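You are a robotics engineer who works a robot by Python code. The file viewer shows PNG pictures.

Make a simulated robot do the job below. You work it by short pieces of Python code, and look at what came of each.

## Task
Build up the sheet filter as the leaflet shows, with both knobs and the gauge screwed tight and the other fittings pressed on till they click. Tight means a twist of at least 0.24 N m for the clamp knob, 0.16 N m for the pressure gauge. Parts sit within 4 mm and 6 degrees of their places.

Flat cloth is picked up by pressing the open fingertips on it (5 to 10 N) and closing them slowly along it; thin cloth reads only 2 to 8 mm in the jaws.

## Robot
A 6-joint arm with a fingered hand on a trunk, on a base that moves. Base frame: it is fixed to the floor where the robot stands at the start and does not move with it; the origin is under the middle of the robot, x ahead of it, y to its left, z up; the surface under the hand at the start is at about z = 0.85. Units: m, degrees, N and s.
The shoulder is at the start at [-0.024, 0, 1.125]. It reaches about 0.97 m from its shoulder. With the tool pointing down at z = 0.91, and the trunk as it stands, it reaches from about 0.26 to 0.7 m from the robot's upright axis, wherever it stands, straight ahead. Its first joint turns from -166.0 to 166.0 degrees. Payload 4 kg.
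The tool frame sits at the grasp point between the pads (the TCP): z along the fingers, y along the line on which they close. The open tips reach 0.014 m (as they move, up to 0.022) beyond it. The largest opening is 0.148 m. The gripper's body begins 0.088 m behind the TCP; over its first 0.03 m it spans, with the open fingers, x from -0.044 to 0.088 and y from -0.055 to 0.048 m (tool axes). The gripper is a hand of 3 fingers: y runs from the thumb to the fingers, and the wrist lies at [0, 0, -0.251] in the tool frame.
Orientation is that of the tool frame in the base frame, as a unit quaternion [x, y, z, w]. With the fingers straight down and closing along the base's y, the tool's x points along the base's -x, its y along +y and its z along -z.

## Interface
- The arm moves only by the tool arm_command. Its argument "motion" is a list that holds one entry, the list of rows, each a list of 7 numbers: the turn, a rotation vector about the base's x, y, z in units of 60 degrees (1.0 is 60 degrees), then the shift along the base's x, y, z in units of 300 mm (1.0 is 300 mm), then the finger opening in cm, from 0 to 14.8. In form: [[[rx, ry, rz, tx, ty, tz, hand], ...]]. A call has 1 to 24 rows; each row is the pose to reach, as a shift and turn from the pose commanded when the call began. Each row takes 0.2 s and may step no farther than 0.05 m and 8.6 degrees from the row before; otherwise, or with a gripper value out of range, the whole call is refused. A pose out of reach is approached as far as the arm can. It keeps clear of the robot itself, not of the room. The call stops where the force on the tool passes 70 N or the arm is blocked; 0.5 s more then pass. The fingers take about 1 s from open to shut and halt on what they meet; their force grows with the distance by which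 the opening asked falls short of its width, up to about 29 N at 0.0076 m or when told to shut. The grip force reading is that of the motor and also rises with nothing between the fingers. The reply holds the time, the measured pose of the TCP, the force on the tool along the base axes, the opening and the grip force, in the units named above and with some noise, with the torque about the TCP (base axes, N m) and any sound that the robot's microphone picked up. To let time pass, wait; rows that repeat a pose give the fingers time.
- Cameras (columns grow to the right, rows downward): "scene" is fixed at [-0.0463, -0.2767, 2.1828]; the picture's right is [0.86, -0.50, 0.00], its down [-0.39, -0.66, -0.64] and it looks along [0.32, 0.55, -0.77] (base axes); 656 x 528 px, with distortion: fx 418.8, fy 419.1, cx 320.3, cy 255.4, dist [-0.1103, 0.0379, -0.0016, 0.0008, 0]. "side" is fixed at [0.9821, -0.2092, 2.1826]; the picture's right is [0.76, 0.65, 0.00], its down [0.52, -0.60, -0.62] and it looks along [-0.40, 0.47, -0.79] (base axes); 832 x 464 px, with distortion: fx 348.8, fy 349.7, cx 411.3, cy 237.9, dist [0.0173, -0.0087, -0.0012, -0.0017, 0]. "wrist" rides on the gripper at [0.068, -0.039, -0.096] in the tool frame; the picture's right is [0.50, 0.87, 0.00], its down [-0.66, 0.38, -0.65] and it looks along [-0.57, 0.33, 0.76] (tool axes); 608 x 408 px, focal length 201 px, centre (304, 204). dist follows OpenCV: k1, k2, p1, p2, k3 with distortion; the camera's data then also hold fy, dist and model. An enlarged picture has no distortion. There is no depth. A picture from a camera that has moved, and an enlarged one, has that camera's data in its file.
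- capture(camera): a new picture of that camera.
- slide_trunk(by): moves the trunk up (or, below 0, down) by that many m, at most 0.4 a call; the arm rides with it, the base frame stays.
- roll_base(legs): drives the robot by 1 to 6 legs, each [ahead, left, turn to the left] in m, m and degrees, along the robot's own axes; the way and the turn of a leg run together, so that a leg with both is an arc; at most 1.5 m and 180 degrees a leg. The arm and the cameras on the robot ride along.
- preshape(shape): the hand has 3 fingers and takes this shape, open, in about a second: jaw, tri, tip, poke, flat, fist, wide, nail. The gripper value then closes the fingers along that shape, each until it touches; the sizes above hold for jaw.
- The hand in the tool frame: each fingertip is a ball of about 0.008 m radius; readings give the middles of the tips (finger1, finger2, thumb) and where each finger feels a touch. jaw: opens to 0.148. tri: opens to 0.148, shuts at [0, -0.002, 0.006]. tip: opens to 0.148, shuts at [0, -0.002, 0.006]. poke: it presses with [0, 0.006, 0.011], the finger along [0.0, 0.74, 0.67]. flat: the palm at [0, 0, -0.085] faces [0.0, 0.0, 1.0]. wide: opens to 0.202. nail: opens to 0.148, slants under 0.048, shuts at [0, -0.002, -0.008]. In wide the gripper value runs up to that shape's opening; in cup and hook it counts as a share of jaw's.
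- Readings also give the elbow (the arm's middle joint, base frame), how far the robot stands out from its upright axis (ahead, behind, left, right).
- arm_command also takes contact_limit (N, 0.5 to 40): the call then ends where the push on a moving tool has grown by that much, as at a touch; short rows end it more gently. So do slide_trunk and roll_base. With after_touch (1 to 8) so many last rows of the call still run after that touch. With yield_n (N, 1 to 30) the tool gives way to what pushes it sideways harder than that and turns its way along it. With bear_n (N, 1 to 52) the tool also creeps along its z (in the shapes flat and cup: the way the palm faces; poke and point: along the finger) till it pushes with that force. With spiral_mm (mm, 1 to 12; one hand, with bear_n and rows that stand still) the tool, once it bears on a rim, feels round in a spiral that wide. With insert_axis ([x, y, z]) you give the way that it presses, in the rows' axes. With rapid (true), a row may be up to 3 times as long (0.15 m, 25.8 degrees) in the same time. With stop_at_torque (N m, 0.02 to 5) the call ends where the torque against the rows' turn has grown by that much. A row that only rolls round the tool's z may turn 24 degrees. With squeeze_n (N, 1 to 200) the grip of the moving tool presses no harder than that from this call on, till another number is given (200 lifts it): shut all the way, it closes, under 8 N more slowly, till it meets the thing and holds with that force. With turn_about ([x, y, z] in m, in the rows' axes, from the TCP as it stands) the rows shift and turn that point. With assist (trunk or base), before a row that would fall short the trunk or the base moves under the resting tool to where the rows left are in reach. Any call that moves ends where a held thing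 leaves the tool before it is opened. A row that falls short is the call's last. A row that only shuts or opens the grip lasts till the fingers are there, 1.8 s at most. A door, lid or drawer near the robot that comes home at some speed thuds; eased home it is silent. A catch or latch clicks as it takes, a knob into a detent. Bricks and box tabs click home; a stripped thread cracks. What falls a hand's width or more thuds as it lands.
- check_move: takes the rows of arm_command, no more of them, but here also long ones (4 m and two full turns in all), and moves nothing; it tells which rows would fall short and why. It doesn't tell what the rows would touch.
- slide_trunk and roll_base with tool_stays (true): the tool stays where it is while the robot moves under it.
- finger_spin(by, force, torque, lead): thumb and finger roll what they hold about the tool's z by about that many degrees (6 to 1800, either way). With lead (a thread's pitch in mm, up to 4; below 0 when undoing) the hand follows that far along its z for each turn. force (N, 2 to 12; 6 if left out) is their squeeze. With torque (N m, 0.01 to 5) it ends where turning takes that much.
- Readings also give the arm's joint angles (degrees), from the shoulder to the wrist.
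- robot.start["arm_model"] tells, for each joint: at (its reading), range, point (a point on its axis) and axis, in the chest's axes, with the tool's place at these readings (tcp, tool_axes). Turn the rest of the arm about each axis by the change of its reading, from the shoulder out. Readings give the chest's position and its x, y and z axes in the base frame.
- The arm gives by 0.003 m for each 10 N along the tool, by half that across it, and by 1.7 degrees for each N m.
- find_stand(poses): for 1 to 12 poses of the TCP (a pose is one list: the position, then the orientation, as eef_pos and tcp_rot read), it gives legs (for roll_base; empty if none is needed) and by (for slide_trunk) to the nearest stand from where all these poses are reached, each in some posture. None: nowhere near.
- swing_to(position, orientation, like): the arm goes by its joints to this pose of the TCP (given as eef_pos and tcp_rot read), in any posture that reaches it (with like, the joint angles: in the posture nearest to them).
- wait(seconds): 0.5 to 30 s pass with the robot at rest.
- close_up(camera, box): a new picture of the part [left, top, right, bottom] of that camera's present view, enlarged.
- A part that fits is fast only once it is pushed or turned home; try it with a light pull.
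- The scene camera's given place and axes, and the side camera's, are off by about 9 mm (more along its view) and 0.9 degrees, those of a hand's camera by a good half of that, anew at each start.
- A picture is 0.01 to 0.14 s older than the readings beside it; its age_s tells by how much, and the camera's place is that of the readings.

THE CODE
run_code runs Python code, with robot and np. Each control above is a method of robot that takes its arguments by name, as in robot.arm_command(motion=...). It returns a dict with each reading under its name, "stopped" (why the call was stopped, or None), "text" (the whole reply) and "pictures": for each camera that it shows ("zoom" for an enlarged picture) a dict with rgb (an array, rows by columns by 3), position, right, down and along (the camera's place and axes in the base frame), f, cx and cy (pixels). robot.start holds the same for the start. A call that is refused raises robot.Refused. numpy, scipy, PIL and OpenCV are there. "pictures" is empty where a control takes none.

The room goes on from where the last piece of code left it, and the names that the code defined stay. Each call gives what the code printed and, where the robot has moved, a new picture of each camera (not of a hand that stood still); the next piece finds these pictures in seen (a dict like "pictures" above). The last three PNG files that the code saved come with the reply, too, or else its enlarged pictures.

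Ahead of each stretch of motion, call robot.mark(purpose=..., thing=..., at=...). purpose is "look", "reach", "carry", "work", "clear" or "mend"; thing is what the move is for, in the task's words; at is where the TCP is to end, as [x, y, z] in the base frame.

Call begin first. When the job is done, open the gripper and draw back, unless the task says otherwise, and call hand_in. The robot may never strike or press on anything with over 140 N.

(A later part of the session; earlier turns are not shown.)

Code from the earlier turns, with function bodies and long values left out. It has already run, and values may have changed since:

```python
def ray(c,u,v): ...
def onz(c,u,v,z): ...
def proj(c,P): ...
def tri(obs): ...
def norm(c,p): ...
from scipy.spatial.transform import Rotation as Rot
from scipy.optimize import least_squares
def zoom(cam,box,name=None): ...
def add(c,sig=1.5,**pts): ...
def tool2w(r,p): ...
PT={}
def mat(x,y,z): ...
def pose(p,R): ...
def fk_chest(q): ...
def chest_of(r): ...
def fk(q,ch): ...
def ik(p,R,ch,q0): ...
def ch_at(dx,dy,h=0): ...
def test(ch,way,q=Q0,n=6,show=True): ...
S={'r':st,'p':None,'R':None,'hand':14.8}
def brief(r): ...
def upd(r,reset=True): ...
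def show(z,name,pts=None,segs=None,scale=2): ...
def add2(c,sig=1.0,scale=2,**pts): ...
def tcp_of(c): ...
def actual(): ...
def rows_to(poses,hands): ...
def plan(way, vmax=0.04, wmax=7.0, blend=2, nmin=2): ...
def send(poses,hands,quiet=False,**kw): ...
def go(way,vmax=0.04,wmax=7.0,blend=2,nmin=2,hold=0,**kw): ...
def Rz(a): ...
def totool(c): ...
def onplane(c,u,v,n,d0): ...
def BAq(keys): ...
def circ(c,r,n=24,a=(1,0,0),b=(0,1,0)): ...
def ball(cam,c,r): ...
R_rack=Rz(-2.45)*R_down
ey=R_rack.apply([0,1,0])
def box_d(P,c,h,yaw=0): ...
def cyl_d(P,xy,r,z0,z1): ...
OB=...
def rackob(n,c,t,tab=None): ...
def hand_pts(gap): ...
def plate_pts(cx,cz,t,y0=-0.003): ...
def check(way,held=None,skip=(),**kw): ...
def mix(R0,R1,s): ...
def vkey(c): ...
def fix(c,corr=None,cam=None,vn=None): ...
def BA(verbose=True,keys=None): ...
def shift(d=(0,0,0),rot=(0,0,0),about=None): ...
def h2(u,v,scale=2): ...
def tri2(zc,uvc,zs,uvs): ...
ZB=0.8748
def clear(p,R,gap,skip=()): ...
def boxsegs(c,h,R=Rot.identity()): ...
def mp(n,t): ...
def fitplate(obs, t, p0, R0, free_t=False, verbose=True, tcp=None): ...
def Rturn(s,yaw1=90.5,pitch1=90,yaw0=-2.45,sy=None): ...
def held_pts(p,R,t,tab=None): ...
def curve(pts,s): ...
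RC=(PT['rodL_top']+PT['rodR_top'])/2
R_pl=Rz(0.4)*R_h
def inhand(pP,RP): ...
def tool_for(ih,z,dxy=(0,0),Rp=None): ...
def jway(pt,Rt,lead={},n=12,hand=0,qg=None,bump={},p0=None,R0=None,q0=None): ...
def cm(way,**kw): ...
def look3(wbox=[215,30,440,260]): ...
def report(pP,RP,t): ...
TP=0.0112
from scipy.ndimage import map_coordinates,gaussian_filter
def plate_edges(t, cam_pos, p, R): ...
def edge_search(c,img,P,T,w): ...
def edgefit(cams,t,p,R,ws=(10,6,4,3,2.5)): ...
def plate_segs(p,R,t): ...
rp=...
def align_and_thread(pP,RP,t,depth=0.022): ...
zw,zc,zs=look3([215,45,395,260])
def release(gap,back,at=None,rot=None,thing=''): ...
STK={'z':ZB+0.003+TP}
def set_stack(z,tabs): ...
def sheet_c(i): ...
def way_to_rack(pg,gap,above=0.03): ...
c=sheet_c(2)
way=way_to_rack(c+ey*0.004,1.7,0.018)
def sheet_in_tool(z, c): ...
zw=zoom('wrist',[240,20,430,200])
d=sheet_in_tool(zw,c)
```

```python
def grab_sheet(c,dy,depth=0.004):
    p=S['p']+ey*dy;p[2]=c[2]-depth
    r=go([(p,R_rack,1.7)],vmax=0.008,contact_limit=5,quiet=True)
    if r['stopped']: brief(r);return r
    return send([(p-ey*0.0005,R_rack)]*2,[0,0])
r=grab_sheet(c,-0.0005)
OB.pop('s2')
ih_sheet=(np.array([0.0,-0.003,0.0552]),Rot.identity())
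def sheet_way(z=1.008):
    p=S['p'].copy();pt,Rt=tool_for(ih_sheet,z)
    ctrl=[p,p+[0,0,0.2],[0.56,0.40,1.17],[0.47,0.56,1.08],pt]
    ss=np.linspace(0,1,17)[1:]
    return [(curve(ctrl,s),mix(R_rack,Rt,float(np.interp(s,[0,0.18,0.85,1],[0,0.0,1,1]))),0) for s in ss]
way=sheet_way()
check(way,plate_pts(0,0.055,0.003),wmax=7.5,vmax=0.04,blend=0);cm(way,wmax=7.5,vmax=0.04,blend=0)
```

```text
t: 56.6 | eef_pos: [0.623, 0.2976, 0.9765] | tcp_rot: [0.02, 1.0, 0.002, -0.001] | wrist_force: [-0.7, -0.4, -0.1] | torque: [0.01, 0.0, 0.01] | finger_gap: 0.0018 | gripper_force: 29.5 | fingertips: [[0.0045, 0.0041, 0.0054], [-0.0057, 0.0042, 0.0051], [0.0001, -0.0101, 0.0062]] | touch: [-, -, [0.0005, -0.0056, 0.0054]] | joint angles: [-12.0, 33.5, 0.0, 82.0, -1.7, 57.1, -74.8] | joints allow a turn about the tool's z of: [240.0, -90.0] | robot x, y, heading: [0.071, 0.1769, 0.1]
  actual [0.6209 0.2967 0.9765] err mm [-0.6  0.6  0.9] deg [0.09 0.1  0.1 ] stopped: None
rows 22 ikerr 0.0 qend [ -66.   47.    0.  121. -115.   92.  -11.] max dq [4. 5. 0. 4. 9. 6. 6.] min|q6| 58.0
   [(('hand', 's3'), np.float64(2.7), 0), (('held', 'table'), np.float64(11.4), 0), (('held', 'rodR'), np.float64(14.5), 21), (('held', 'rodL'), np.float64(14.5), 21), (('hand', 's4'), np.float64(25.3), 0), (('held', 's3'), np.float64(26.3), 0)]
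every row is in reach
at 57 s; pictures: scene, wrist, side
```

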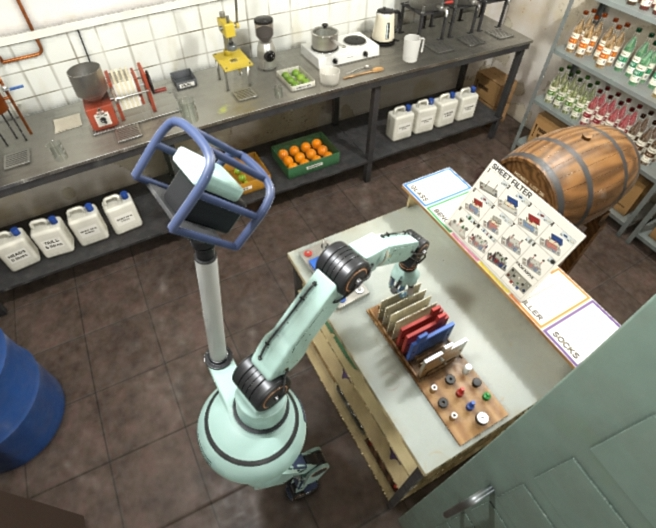

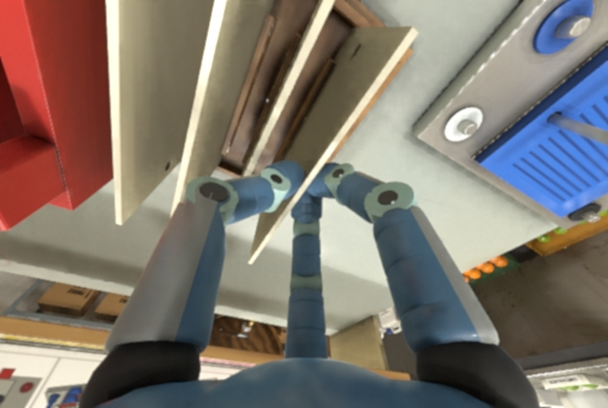

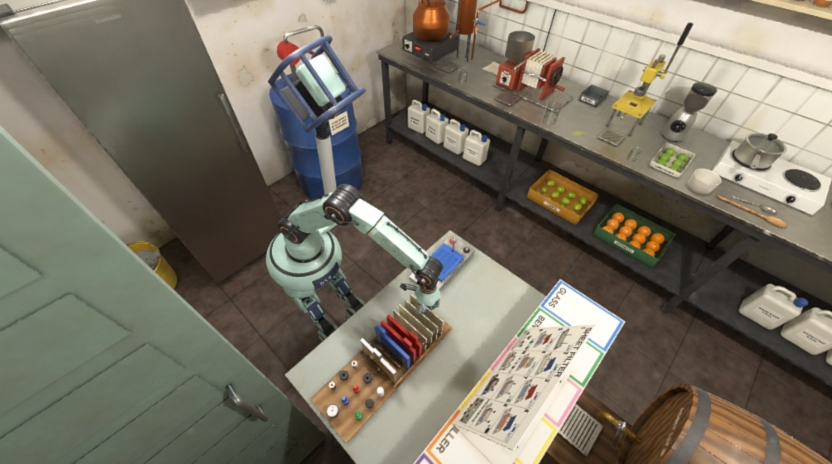

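```python
robot.mark(purpose='carry',thing='second filter sheet',at=[0.4495,0.557,0.92])
r=go(way,wmax=7.5,vmax=0.04,blend=0,hold=1)
TS=0.003
def measure(ih,t,ws=(14,8,5,3,2.5)):
    global zw,zc,zs
    zc=zoom('scene',[300,218,375,288]);zs=zoom('side',[412,218,482,280])
    pP,RP=edgefit([zc,zs],t,S['p']+S['R'].apply(ih[0]),S['R']*ih[1],ws);report(pP,RP,t)
    sg=plate_segs(pP,RP,t);show(zc,'b.png',rp,sg,1);show(zs,'c.png',rp,sg,1)
    return pP,RP
pP,RP=measure(ih_sheet,TS)
```

```text
t: 61.5 | eef_pos: [0.4484, 0.5569, 1.0043] | tcp_rot: [0.5, -0.499, 0.501, -0.5] | wrist_force: [-0.4, 0.3, -1.0] | torque: [0.01, -0.01, -0.03] | finger_gap: 0.0017 | gripper_force: 28.9 | fingertips: [[0.0049, 0.0033, 0.0053], [-0.0043, 0.0035, 0.0034], [-0.0001, -0.0085, 0.0068]] | touch: [-, -, [0.001, -0.0049, 0.006]] | joint angles: [-66.6, 46.7, 0.0, 120.4, -114.4, 92.4, -11.9] | joints allow a turn about the tool's z of: [180.0, -160.0] | robot x, y, heading: [0.071, 0.1769, 0.1]
  actual [0.4476 0.5576 1.0056] err mm [-1.9  0.9  0.6] deg [-0.04 -0.09 -0.31] stopped: None
edgefit n 310 inl 0.8 centre [0.5059 0.5579 1.0095]
   hRb minus rod mm [-0.2  0.7 20.7]
   hLb minus rod mm [ 2.4  0.6 12.2]
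   tilt deg [-3.41  1.19 -1.05]
at 61 s; pictures: scene, wrist, side, b.png, c.png
```

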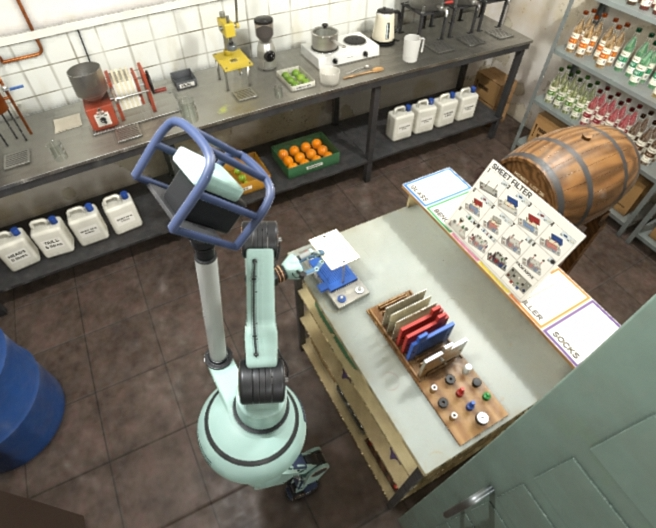

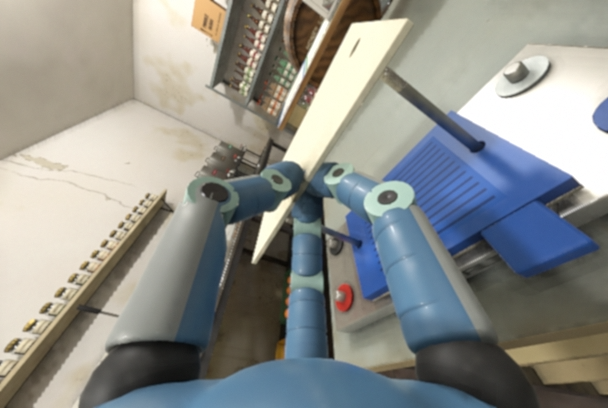

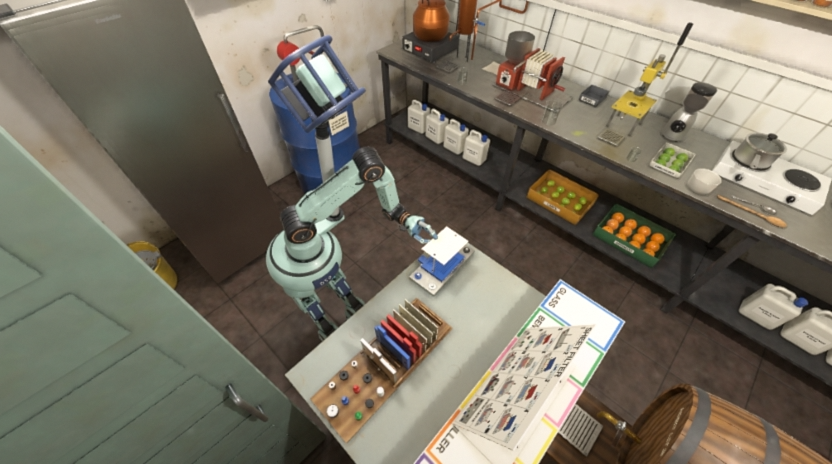

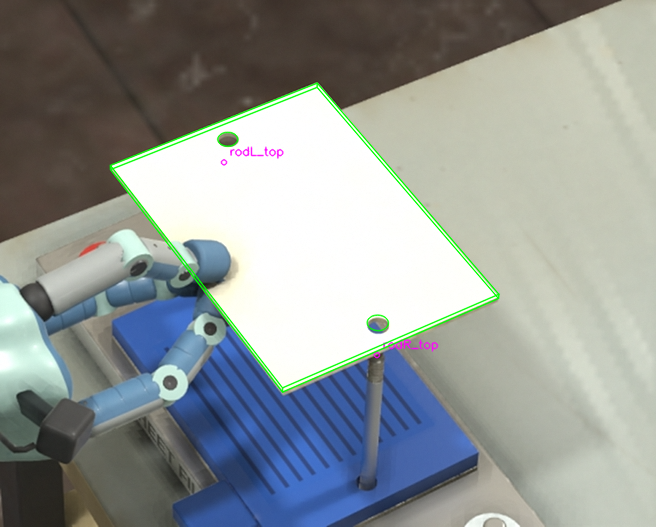

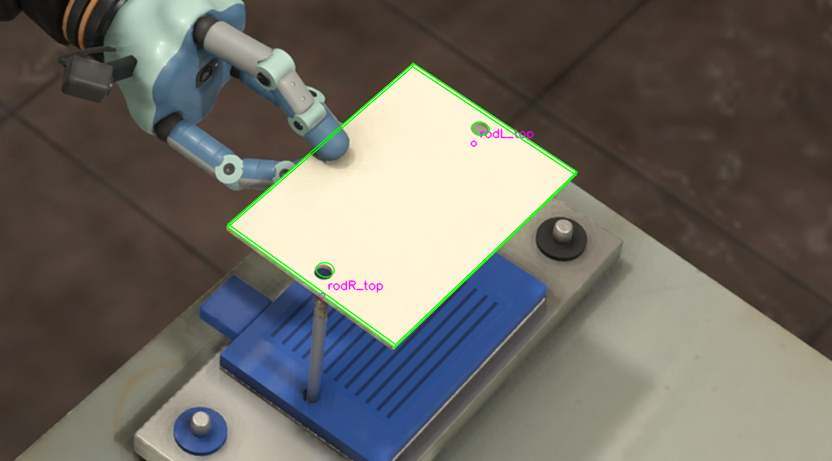

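```python
def sheetfit(cams,p,R,ws=(12,6,4,3)):
    t=TS;a,b=0.0847,0.0597;M=[];N=[]
    for s in np.linspace(-.92,.92,30):
        M+=[[a*s,-t/2,-b],[a*s,-t/2,b],[a,-t/2,b*s],[-a,-t/2,b*s]];N+=[[0,0,-1],[0,0,1],[1,0,0],[-1,0,0]]
    for hx in(-.0718,.0718):
        for th in np.linspace(0,2*np.pi,24,endpoint=False):
            M.append([hx+.005*np.cos(th),-t/2,.005*np.sin(th)]);N.append([-np.cos(th),0,-np.sin(th)])
    M=np.array(M);N=np.array(N,float);T=np.cross(N,[0,1,0])
    imgs=[c['rgb'].astype(float).mean(2) for c in cams];cfs=[fix(c) for c in cams]
    for w in ws:
        D=[]
        for cf,img in zip(cfs,imgs):
            P=p+R.apply(M);uv=proj(cf,P);tv=proj(cf,P+R.apply(T)*1e-4)-uv;tv/=np.linalg.norm(tv,axis=1)[:,None];nv=tv[:,::-1]*[1,-1]
            nv*=np.sign(((proj(cf,P+R.apply(N)*1e-4)-uv)*nv).sum(1))[:,None]
            ss=np.arange(-w-1,w+1.01,0.1);X=uv[:,None]+nv[:,None]*ss[None,:,None]
            pr=map_coordinates(img,[X[...,1],X[...,0]],order=1,mode='nearest')
            ref=np.median(pr[:,:5]);d=np.zeros(len(M));ok=np.zeros(len(M),bool)
            for j in range(len(M)):
                c0=pr[j,:5].mean()
                if c0<ref-25: continue
                k=np.nonzero(pr[j]<c0-14)[0]
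                if not len(k) or k[0]<5 or k[0]>len(ss)-12: continue
                k=k[0];lo=pr[j,k:k+18].min();k2=np.nonzero(pr[j]<(c0+lo)/2)[0][0]
                d[j]=ss[k2];ok[j]=True
            D.append((cf,M[ok],(uv+nv*d[:,None])[ok],nv[ok]))
        def f(x):
            Rx=R*Rot.from_rotvec(x[3:6]);return np.concatenate([((proj(cf,p+x[:3]+Rx.apply(Mm))-q)*nv).sum(1)+x[6+i] for i,(cf,Mm,q,nv) in enumerate(D)])
        s=least_squares(f,np.zeros(8),x_scale=[1e-3]*3+[1e-2]*3+[1,1],loss='cauchy',f_scale=max(0.4,w/6));p=p+s.x[:3];R=R*Rot.from_rotvec(s.x[3:6])
    print('sheetfit n',len(s.fun),'inl',(np.abs(s.fun)<0.7).mean().round(2),'bias',s.x[6:].round(2),'centre',p)
    return p,R
pP,RP=sheetfit([zc,zs],pP,RP);report(pP,RP,TS)
sg=plate_segs(pP,RP,TS);sg=[sg_ for sg_ in sg[-2:]]+[[pP+RP.apply(mp(n,TS)) for n in('FRt','FLt','BLt','BRt','FRt')]]
show(zc,'b.png',rp,sg);show(zs,'c.png',rp,sg)
```

```text
sheetfit n 324 inl 0.91 bias [0.03 0.24] centre [0.5059 0.5573 1.009 ]
   hRb minus rod mm [-0.3  0.1 19.2]
   hLb minus rod mm [ 2.4  0.  12.7]
   tilt deg [-2.65  0.96 -1.1 ]
at 61 s; pictures: b.png, c.png
```

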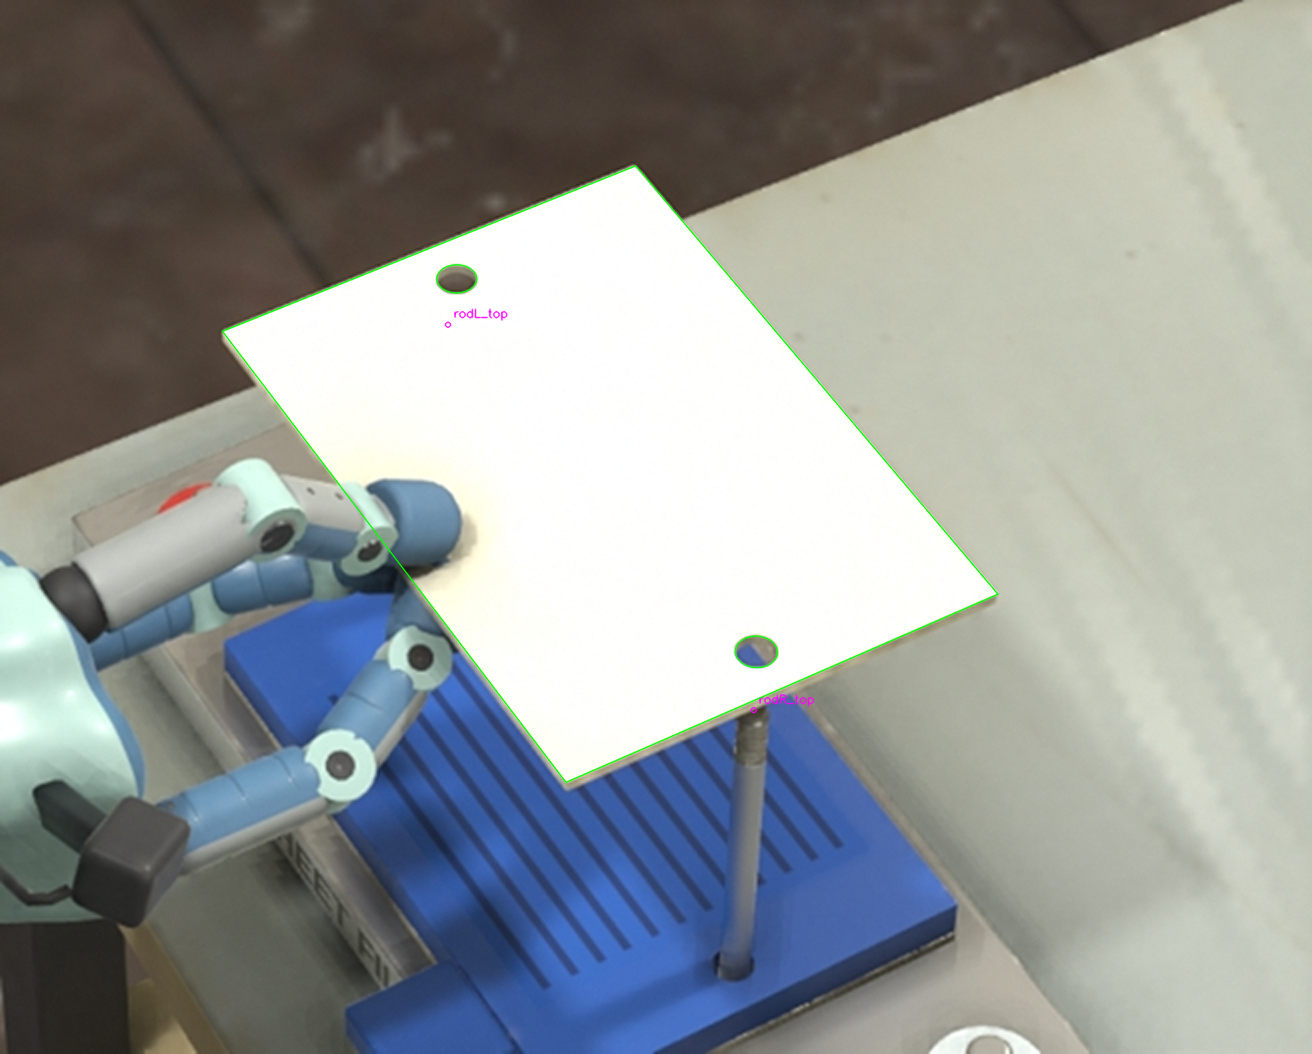

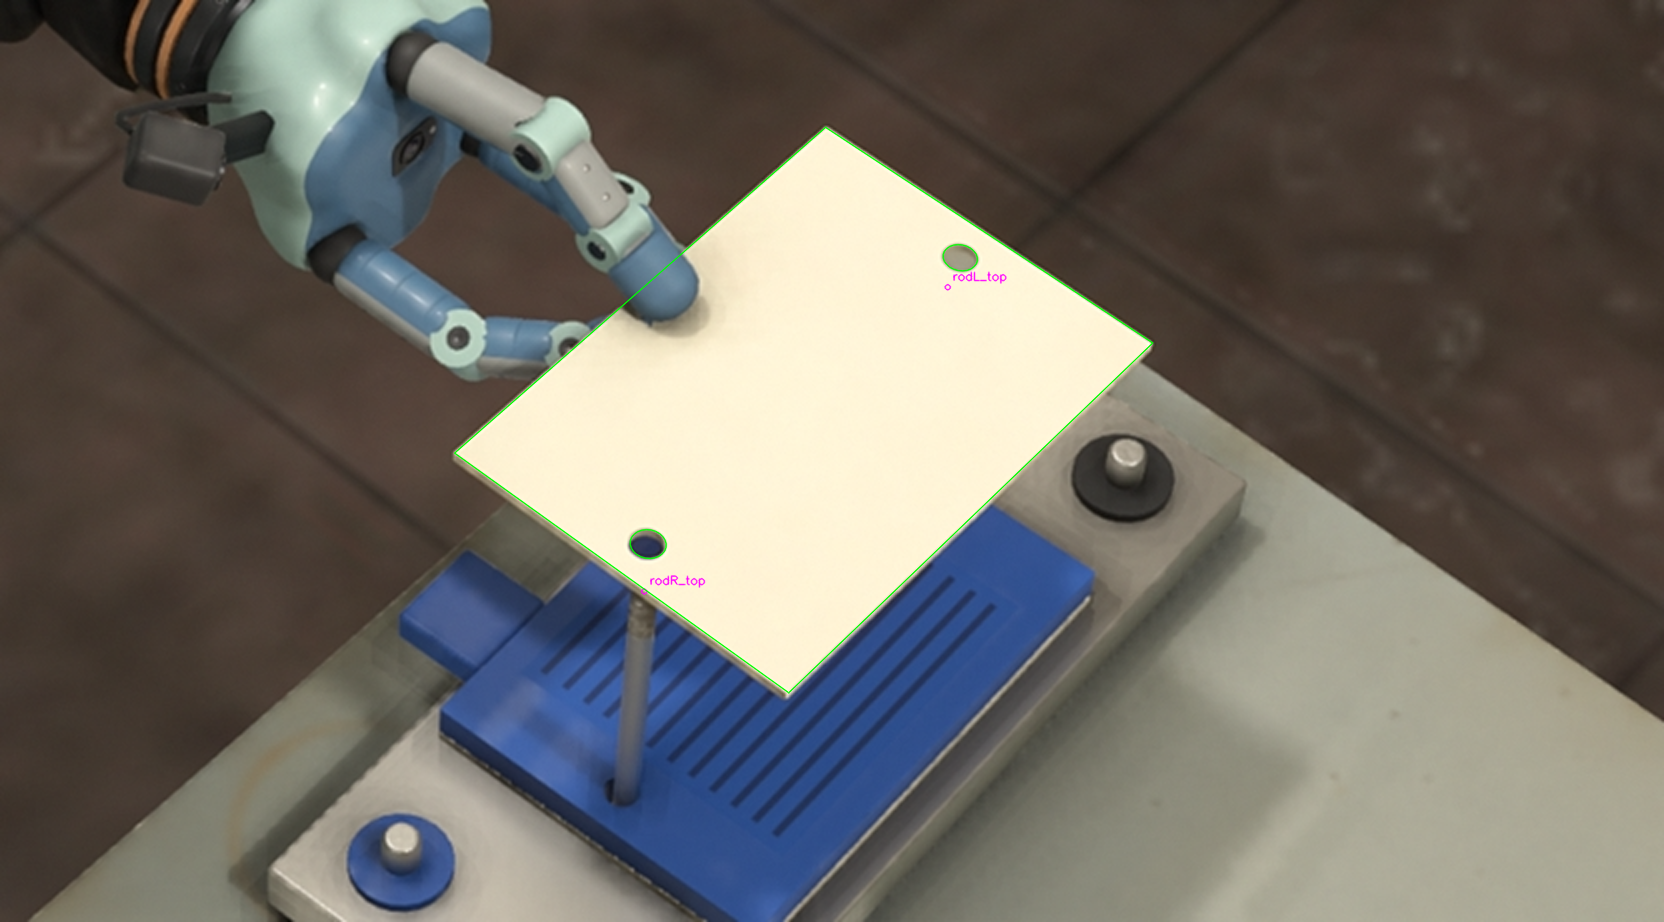

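```python
def measure(ih,t,quiet=False):
    global zw,zc,zs
    zc=zoom('scene',[300,218,375,288]);zs=zoom('side',[412,218,482,280])
    p0,R0=S['p']+S['R'].apply(ih[0]),S['R']*ih[1]
    pP,RP=sheetfit([zc,zs],p0,R0) if t<0.005 else edgefit([zc,zs],t,p0,R0,(14,8,5,3,2.5))
    report(pP,RP,t)
    sg=plate_segs(pP,RP,t)[-2:]+[[pP+RP.apply(mp(n,t)) for n in('FRt','FLt','BLt','BRt','FRt')]]
    show(zc,'b.png',rp,sg,1);show(zs,'c.png',rp,sg,1)
    return pP,RP
def hole_err(pP,RP,t): return max(np.linalg.norm((pP+RP.apply(mp(n,t))-PT[k])[:2]) for n,k in (('hRb','rodR_top'),('hLb','rodL_top')))
def thread(pP,RP,t):
    ih=inhand(pP,RP)
    pt,Rt=tool_for(ih,0.9915+t/2+0.0045)
    r=go([(pt,Rt,0)],vmax=0.008,wmax=1.5,quiet=True)
    pP,RP=measure(ih,t)
    if hole_err(pP,RP,t)>0.003: print('too far off');return pP,RP,None
    ih=align_and_thread(pP,RP,t,t+0.006)
    pP,RP=measure(ih,t)
    return pP,RP,ih
def release_z(gap,margin=0.5,zmin=None):
    p=S['p'].copy()
    for z in np.arange(0.99,0.87,-0.0005):
        p[2]=z
        if min(clear(p+[-b,0,0],S['R'],gap)[0][0] for b in (0,0.01,0.02))<margin: return z+0.0005
pP,RP,ih=thread(pP,RP,TS)
print(release_z(1.8))
```

```text
sheetfit n 324 inl 0.93 bias [0.03 0.26] centre [0.5047 0.5579 0.9966]
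   hRb minus rod mm [0.4 0.7 3.8]
   hLb minus rod mm [-0.6  0.8  3.2]
   tilt deg [-0.27  0.23  0.43]
t: 64.3 | eef_pos: [0.4489, 0.5559, 0.98] | tcp_rot: [-0.487, 0.503, -0.488, 0.521] | wrist_force: [0.5, 0.6, -1.1] | torque: [-0.06, 0.02, 0.01] | finger_gap: 0.0017 | gripper_force: 29.3 | fingertips: [[0.0049, 0.0033, 0.0053], [-0.0043, 0.0035, 0.0034], [-0.0001, -0.0085, 0.0068]] | touch: [-, -, [-0.0003, -0.0052, 0.0051]] | joint angles: [-65.9, 51.2, 0.0, 119.6, -116.2, 94.7, -5.8] | joints allow a turn about the tool's z of: [170.0, -160.0] | robot x, y, heading: [0.071, 0.1769, 0.1]
  actual [0.4479 0.5557 0.9791] err mm [-0.8  0.1 -0.6] deg [-0.14  0.13 -0.04] stopped: None
sheetfit n 300 inl 0.84 bias [0.   0.31] centre [0.5045 0.5562 0.9835]
   hRb minus rod mm [-0.3 -1.  -9.8]
   hLb minus rod mm [-0.1 -0.9 -9.3]
   tilt deg [ 0.14 -0.   -0.07]
0.9290000000000067
at 64 s; pictures: scene, wrist, side, b.png, c.png
```

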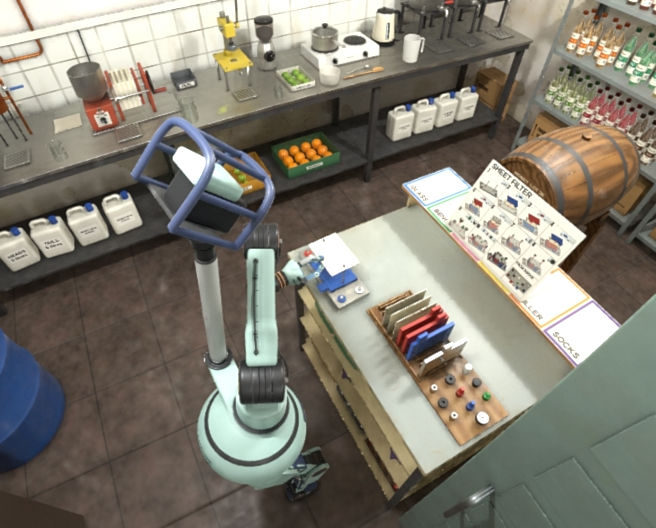

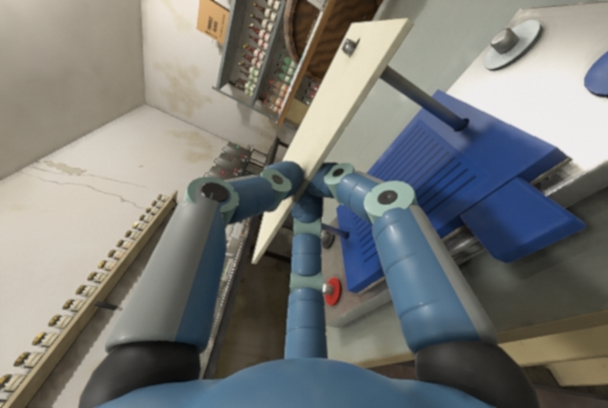

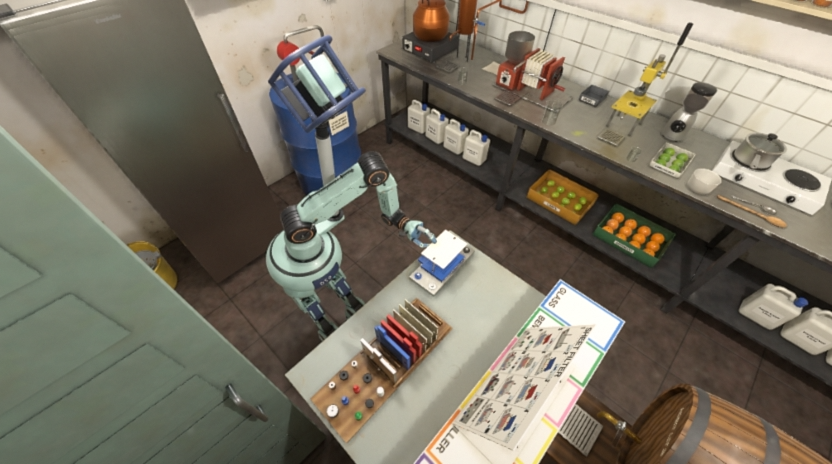

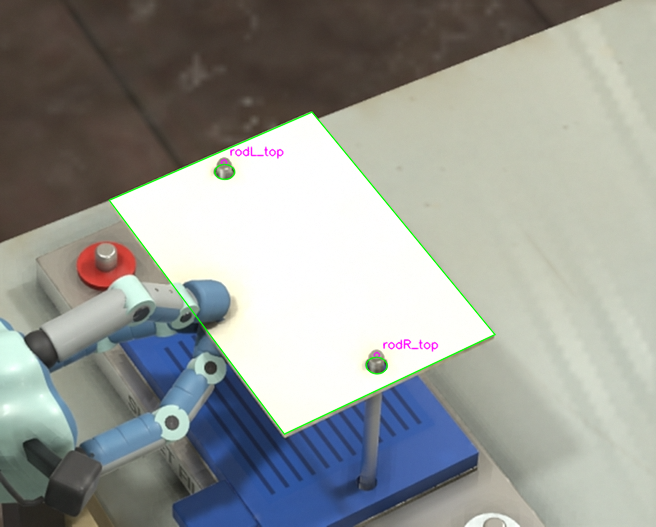

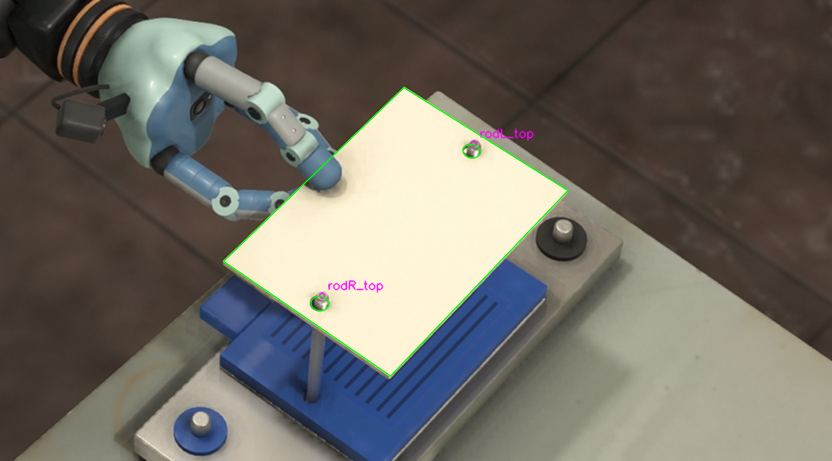

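```python
def lower(pP,z):
    p=S['p'].copy();p[:2]+=0.7*(RC[:2]-pP[:2]);p[2]=z
    return go([(p,S['R'],0)],vmax=0.012,contact_limit=4)
r=lower(pP,0.928)
if not r['stopped']:
    r=release(1.8,0.035,thing='second filter sheet')
zc7=zoom('scene',[295,235,375,305],'a.png')
```

```text
t: 66.8 | eef_pos: [0.4478, 0.5576, 0.9286] | tcp_rot: [-0.487, 0.503, -0.488, 0.521] | wrist_force: [1.0, 0.4, -0.9] | torque: [-0.01, 0.04, 0.0] | finger_gap: 0.0017 | gripper_force: 29.2 | fingertips: [[0.0049, 0.0033, 0.0053], [-0.0043, 0.0035, 0.0034], [-0.0001, -0.0085, 0.0068]] | touch: [-, -, [-0.0011, -0.0056, 0.0046]] | joint angles: [-65.1, 59.0, 0.0, 115.2, -116.6, 96.2, -2.6] | joints allow a turn about the tool's z of: [170.0, -170.0] | robot x, y, heading: [0.071, 0.1769, 0.1]
  actual [0.4474 0.5572 0.9274] err mm [-1.5  0.9 -0.6] deg [-0.14  0.14  0.01] stopped: None
every row is in reach
t: 69.7 | eef_pos: [0.4148, 0.5581, 0.9331] | tcp_rot: [-0.487, 0.503, -0.488, 0.521] | wrist_force: [-0.7, -1.5, 0.3] | torque: [0.02, -0.02, -0.01] | finger_gap: 0.0173 | gripper_force: 0.1 | fingertips: [[0.0149, 0.0091, 0.0064], [-0.0139, 0.0088, 0.0059], [0.0005, -0.0158, 0.0058]] | joint angles: [-69.6, 58.8, 0.0, 117.5, -112.0, 97.3, -0.8] | joints allow a turn about the tool's z of: [170.0, -170.0] | robot x, y, heading: [0.071, 0.1769, 0.1]
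  actual [0.4136 0.5575 0.932 ] err mm [-0.3  1.3 -0. ] deg [-0.16  0.18  0.05] stopped: None
at 70 s; pictures: scene, wrist, side, a.png
```

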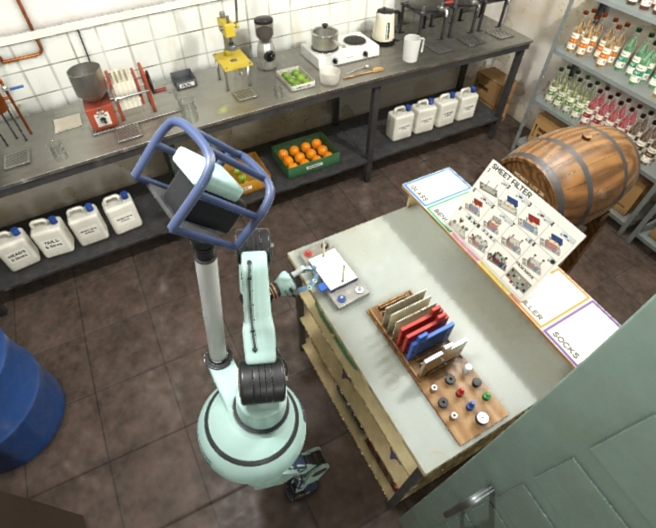

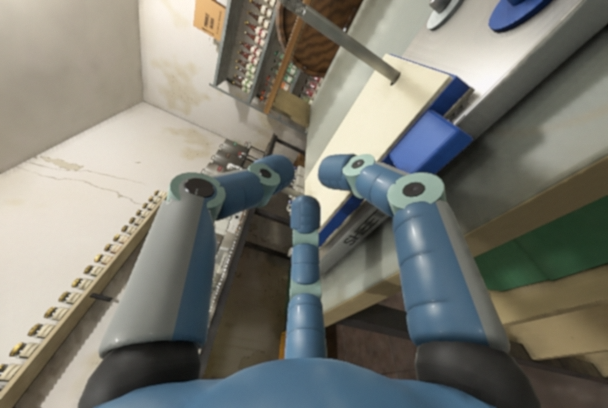

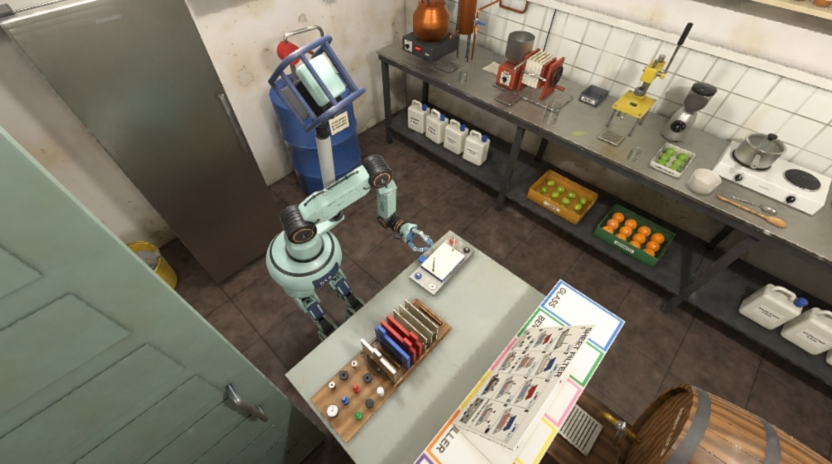

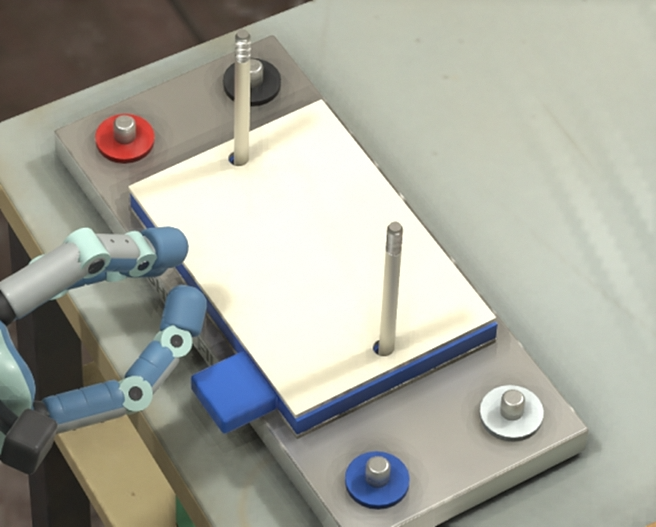

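```python
zB1=STK['z'];set_stack(zB1+TS,{'B':(-0.05,zB1)})
tab=PT['r2t'].copy()
way=way_to_rack(tab+ey*0.0045,2.7,0.028)
check(way,wmax=7.5,vmax=0.04,blend=0)
if cm(way,wmax=7.5,vmax=0.04,blend=0):
    robot.mark(purpose='reach',thing='first red plate',at=[0.664,0.1416,1.003])
    r=go(way,wmax=7.5,vmax=0.04,blend=0,hold=1)
    segs=sum([boxsegs(PT[k]-[0,0,.016],[.017,.0055,.016],Rz(-2.5)) for k in('r1t','r2t')],[])
    zw8=zoom('wrist',[220,90,400,230]);show(zw8,'a.png',None,segs)
```

```text
rows 19 ikerr 0.0 qend [  4.  35.   0.  68.   1.  69. -91.] max dq [ 7.  6.  0.  9. 12.  7. 12.] min|q6| 44.0
   [(('hand', 'r2t'), np.float64(15.2), 18), (('hand', 'r1t'), np.float64(16.9), 18), (('hand', 'tabB'), np.float64(22.5), 0), (('hand', 'stack'), np.float64(36.1), 0), (('hand', 'base'), np.float64(45.7), 0), (('hand', 'b1'), np.float64(46.0), 18)]
every row is in reach
t: 73.9 | eef_pos: [0.6626, 0.1424, 1.0406] | tcp_rot: [0.018, 1.0, -0.001, -0.001] | wrist_force: [0.2, 0.2, 0.0] | torque: [0.03, 0.0, -0.02] | finger_gap: 0.0275 | gripper_force: 0.1 | fingertips: [[0.0178, 0.0113, 0.0061], [-0.0194, 0.01, 0.0054], [-0.0003, -0.0205, 0.0061]] | joint angles: [3.5, 34.5, 0.0, 68.7, 0.4, 69.4, -91.5] | joints allow a turn about the tool's z of: [260.0, -80.0] | robot x, y, heading: [0.0709, 0.1769, 0.1]
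  actual [0.663  0.1413 1.0404] err mm [-1.1 -0.3  0.8] deg [-0.15  0.12  0.42] stopped: None
at 74 s; pictures: scene, wrist, side, a.png
```

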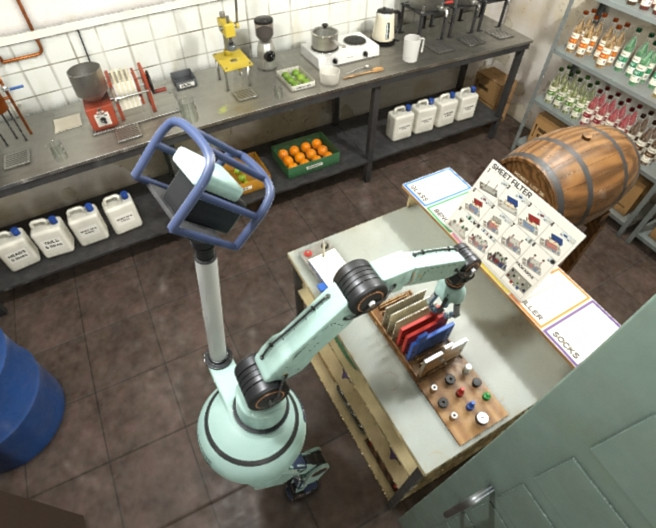

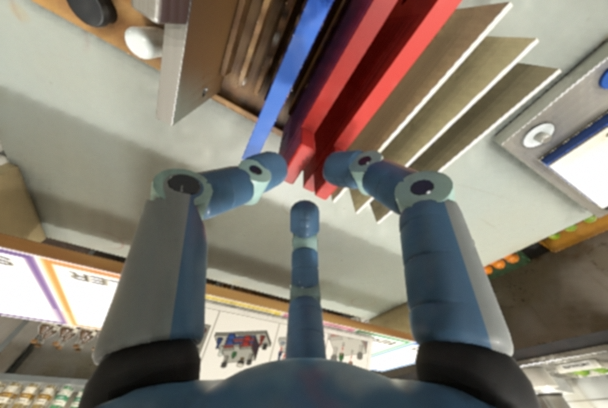

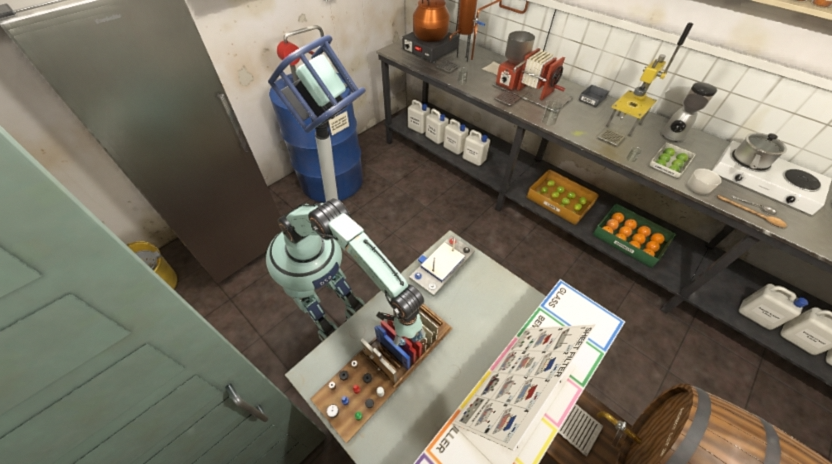

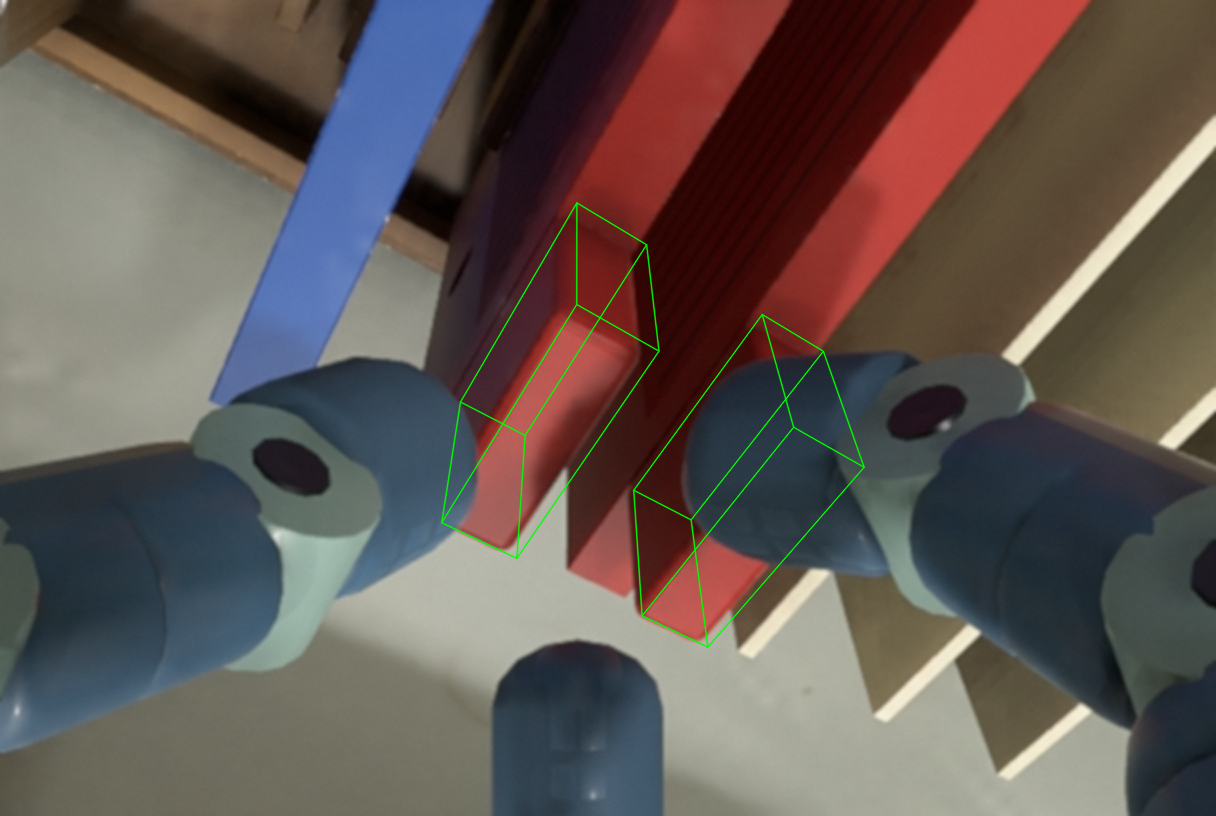

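```python
def tab_in_tool(z,uvs,dz):
    ct=totool(z);P=np.array([onplane(ct,*h2(*uv),[0,0,1],dz) for uv in uvs]);print((P*1e3).round(1),(P.mean(0)*1e3).round(1));return P.mean(0)
m=tab_in_tool(zw8,[(562,305),(645,350),(511,555),(443,523)],0.028)
def grab_tab(m,z=1.003):
    p=S['p']+R_rack.apply([m[0],m[1]+0.0052,0]);p[2]=z
    r=go([(p,R_rack,2.7)],vmax=0.012,contact_limit=5,quiet=True)
    if r['stopped']: brief(r);return r
    return send([(p,R_rack)]*3,[0,0,0])
r=grab_tab(m)
zw9=zoom('wrist',[200,70,410,260],'a.png')
```

```text
[[ 15.4 -10.9  28. ]
 [ 15.4  -0.1  28. ]
 [-17.6   0.2  28. ]
 [-17.5  -9.6  28. ]] [-1.1 -5.1 28. ]
t: 77.3 | eef_pos: [0.6657, 0.1432, 1.0032] | tcp_rot: [0.018, 1.0, -0.001, -0.001] | wrist_force: [-1.0, -0.6, -0.2] | mean force: [-0.11, 0.14, 0.26] | torque: [0.04, 0.04, 0.01] | finger_gap: 0.0159 | gripper_force: 29.1 | fingertips: [[0.0059, 0.0053, 0.0063], [-0.0126, 0.0073, 0.0052], [-0.0008, -0.0192, 0.0063]] | touch: [[0.0058, -0.0011, 0.0051], [-0.0124, -0.0014, 0.0047], [-0.0002, -0.0129, 0.0064]] | joint angles: [3.4, 36.6, 0.0, 71.0, 0.3, 64.9, -91.4] | joints allow a turn about the tool's z of: [260.0, -80.0] | robot x, y, heading: [0.071, 0.1769, 0.1]
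  actual [0.6657 0.141  1.0033] err mm [ 0.5 -0.7  0.3] deg [-0.2   0.07  0.42] stopped: None
at 77 s; pictures: scene, wrist, side, a.png
```

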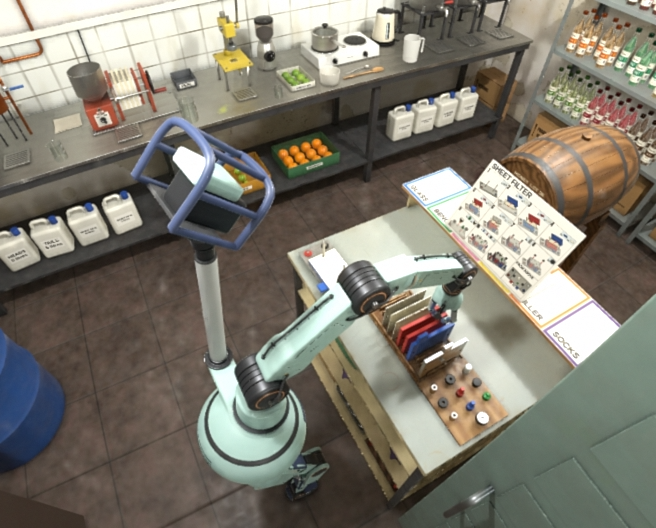

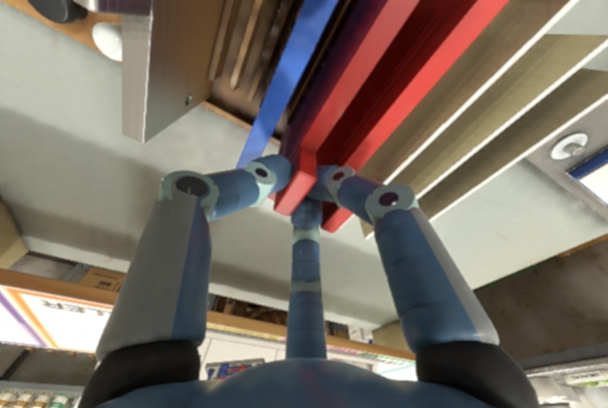

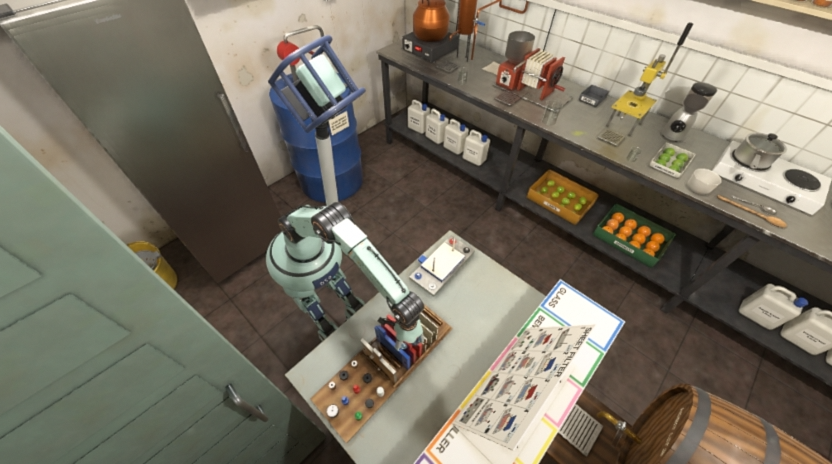

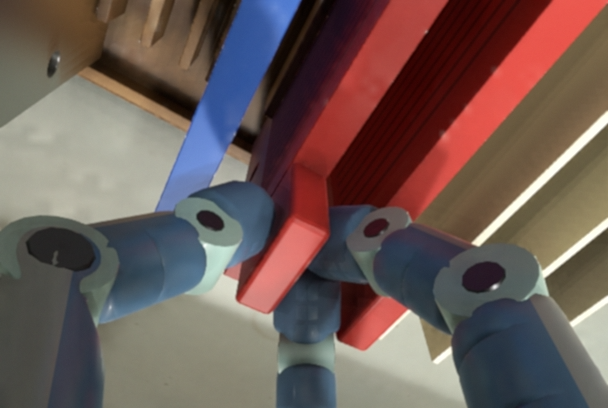

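```python
for k in('r2','r2t'): OB.pop(k)
def ih_plate(tabx,twist,droop=0,roll=0,depth=0.083):
    Rin=Rot.from_rotvec(np.radians([droop,twist,roll]));piv=np.array([0,-0.0065,0.006])
    return piv+Rin.apply(np.array([-tabx,0,depth-0.006])),Rin
def held_ih(ih,t,tab=None):
    P,rr=plate_pts(0,0,t,0)
    if tab is not None: P=np.r_[P,[[tab+x,0,z] for x in np.linspace(-.017,.017,8) for z in np.linspace(-.092,-.06,8)]]
    return ih[0]+ih[1].apply(P),rr
ih=ih_plate(-0.05,-8,-4.5,3)
def plate_way(ih,z=1.028,top=0.30,mid=(0.52,0.42,1.17),rotf=None,s0=0.25):
    p=S['p'].copy();pt,Rt=tool_for(ih,z)
    ctrl=[p,p+[-0.0,0,top*0.6],p+[-0.07,0,top],mid,[pt[0]+0.02,pt[1],1.09],pt]
    ss=np.linspace(0,1,25)[1:]
    rotf=rotf or (lambda a:mix(R_rack,Rt,a))
    return [(curve(ctrl,s),rotf(float(np.interp(s,[0,s0,0.9,1],[0,0.0,1,1]))),0) for s in ss]
way=plate_way(ih,top=0.28,mid=(0.54,0.42,1.17),s0=0.3)
for tw in (0,-8,-15): check(way,held_ih(ih_plate(-0.05,tw,-2,0),TP,-0.05),wmax=6,vmax=0.033,blend=0)
cm(way,wmax=6,vmax=0.033,blend=0)
```

```text
rows 29 ikerr 0.0 qend [ -73.   52.    0.  106. -103.   98.  -23.] max dq [5. 4. 0. 5. 7. 4. 6.] min|q6| 63.0
   [(('held', 'r1t'), np.float64(-3.4), 5), (('hand', 'r1t'), np.float64(3.0), 0), (('held', 'table'), np.float64(5.7), 0), (('held', 'r1'), np.float64(8.8), 4), (('held', 'b1t'), np.float64(16.8), 0), (('held', 'b1'), np.float64(16.9), 0)]
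rows 29 ikerr 0.0 qend [ -73.   52.    0.  106. -103.   98.  -23.] max dq [5. 4. 0. 5. 7. 4. 6.] min|q6| 63.0
   [(('held', 'table'), np.float64(-11.7), 0), (('held', 'r1t'), np.float64(-3.3), 5), (('held', 'r1'), np.float64(1.3), 5), (('hand', 'r1t'), np.float64(3.0), 0), (('held', 'b1'), np.float64(16.9), 0), (('held', 'b1t'), np.float64(17.1), 0)]
rows 29 ikerr 0.0 qend [ -73.   52.    0.  106. -103.   98.  -23.] max dq [5. 4. 0. 5. 7. 4. 6.] min|q6| 63.0
   [(('held', 'table'), np.float64(-24.6), 0), (('held', 'r1'), np.float64(-3.8), 5), (('held', 'r1t'), np.float64(-3.4), 5), (('hand', 'r1t'), np.float64(3.0), 0), (('held', 'b1'), np.float64(16.9), 0), (('held', 'b1t'), np.float64(17.3), 1)]
every row is in reach
at 77 s; pictures: scene, wrist, side
```

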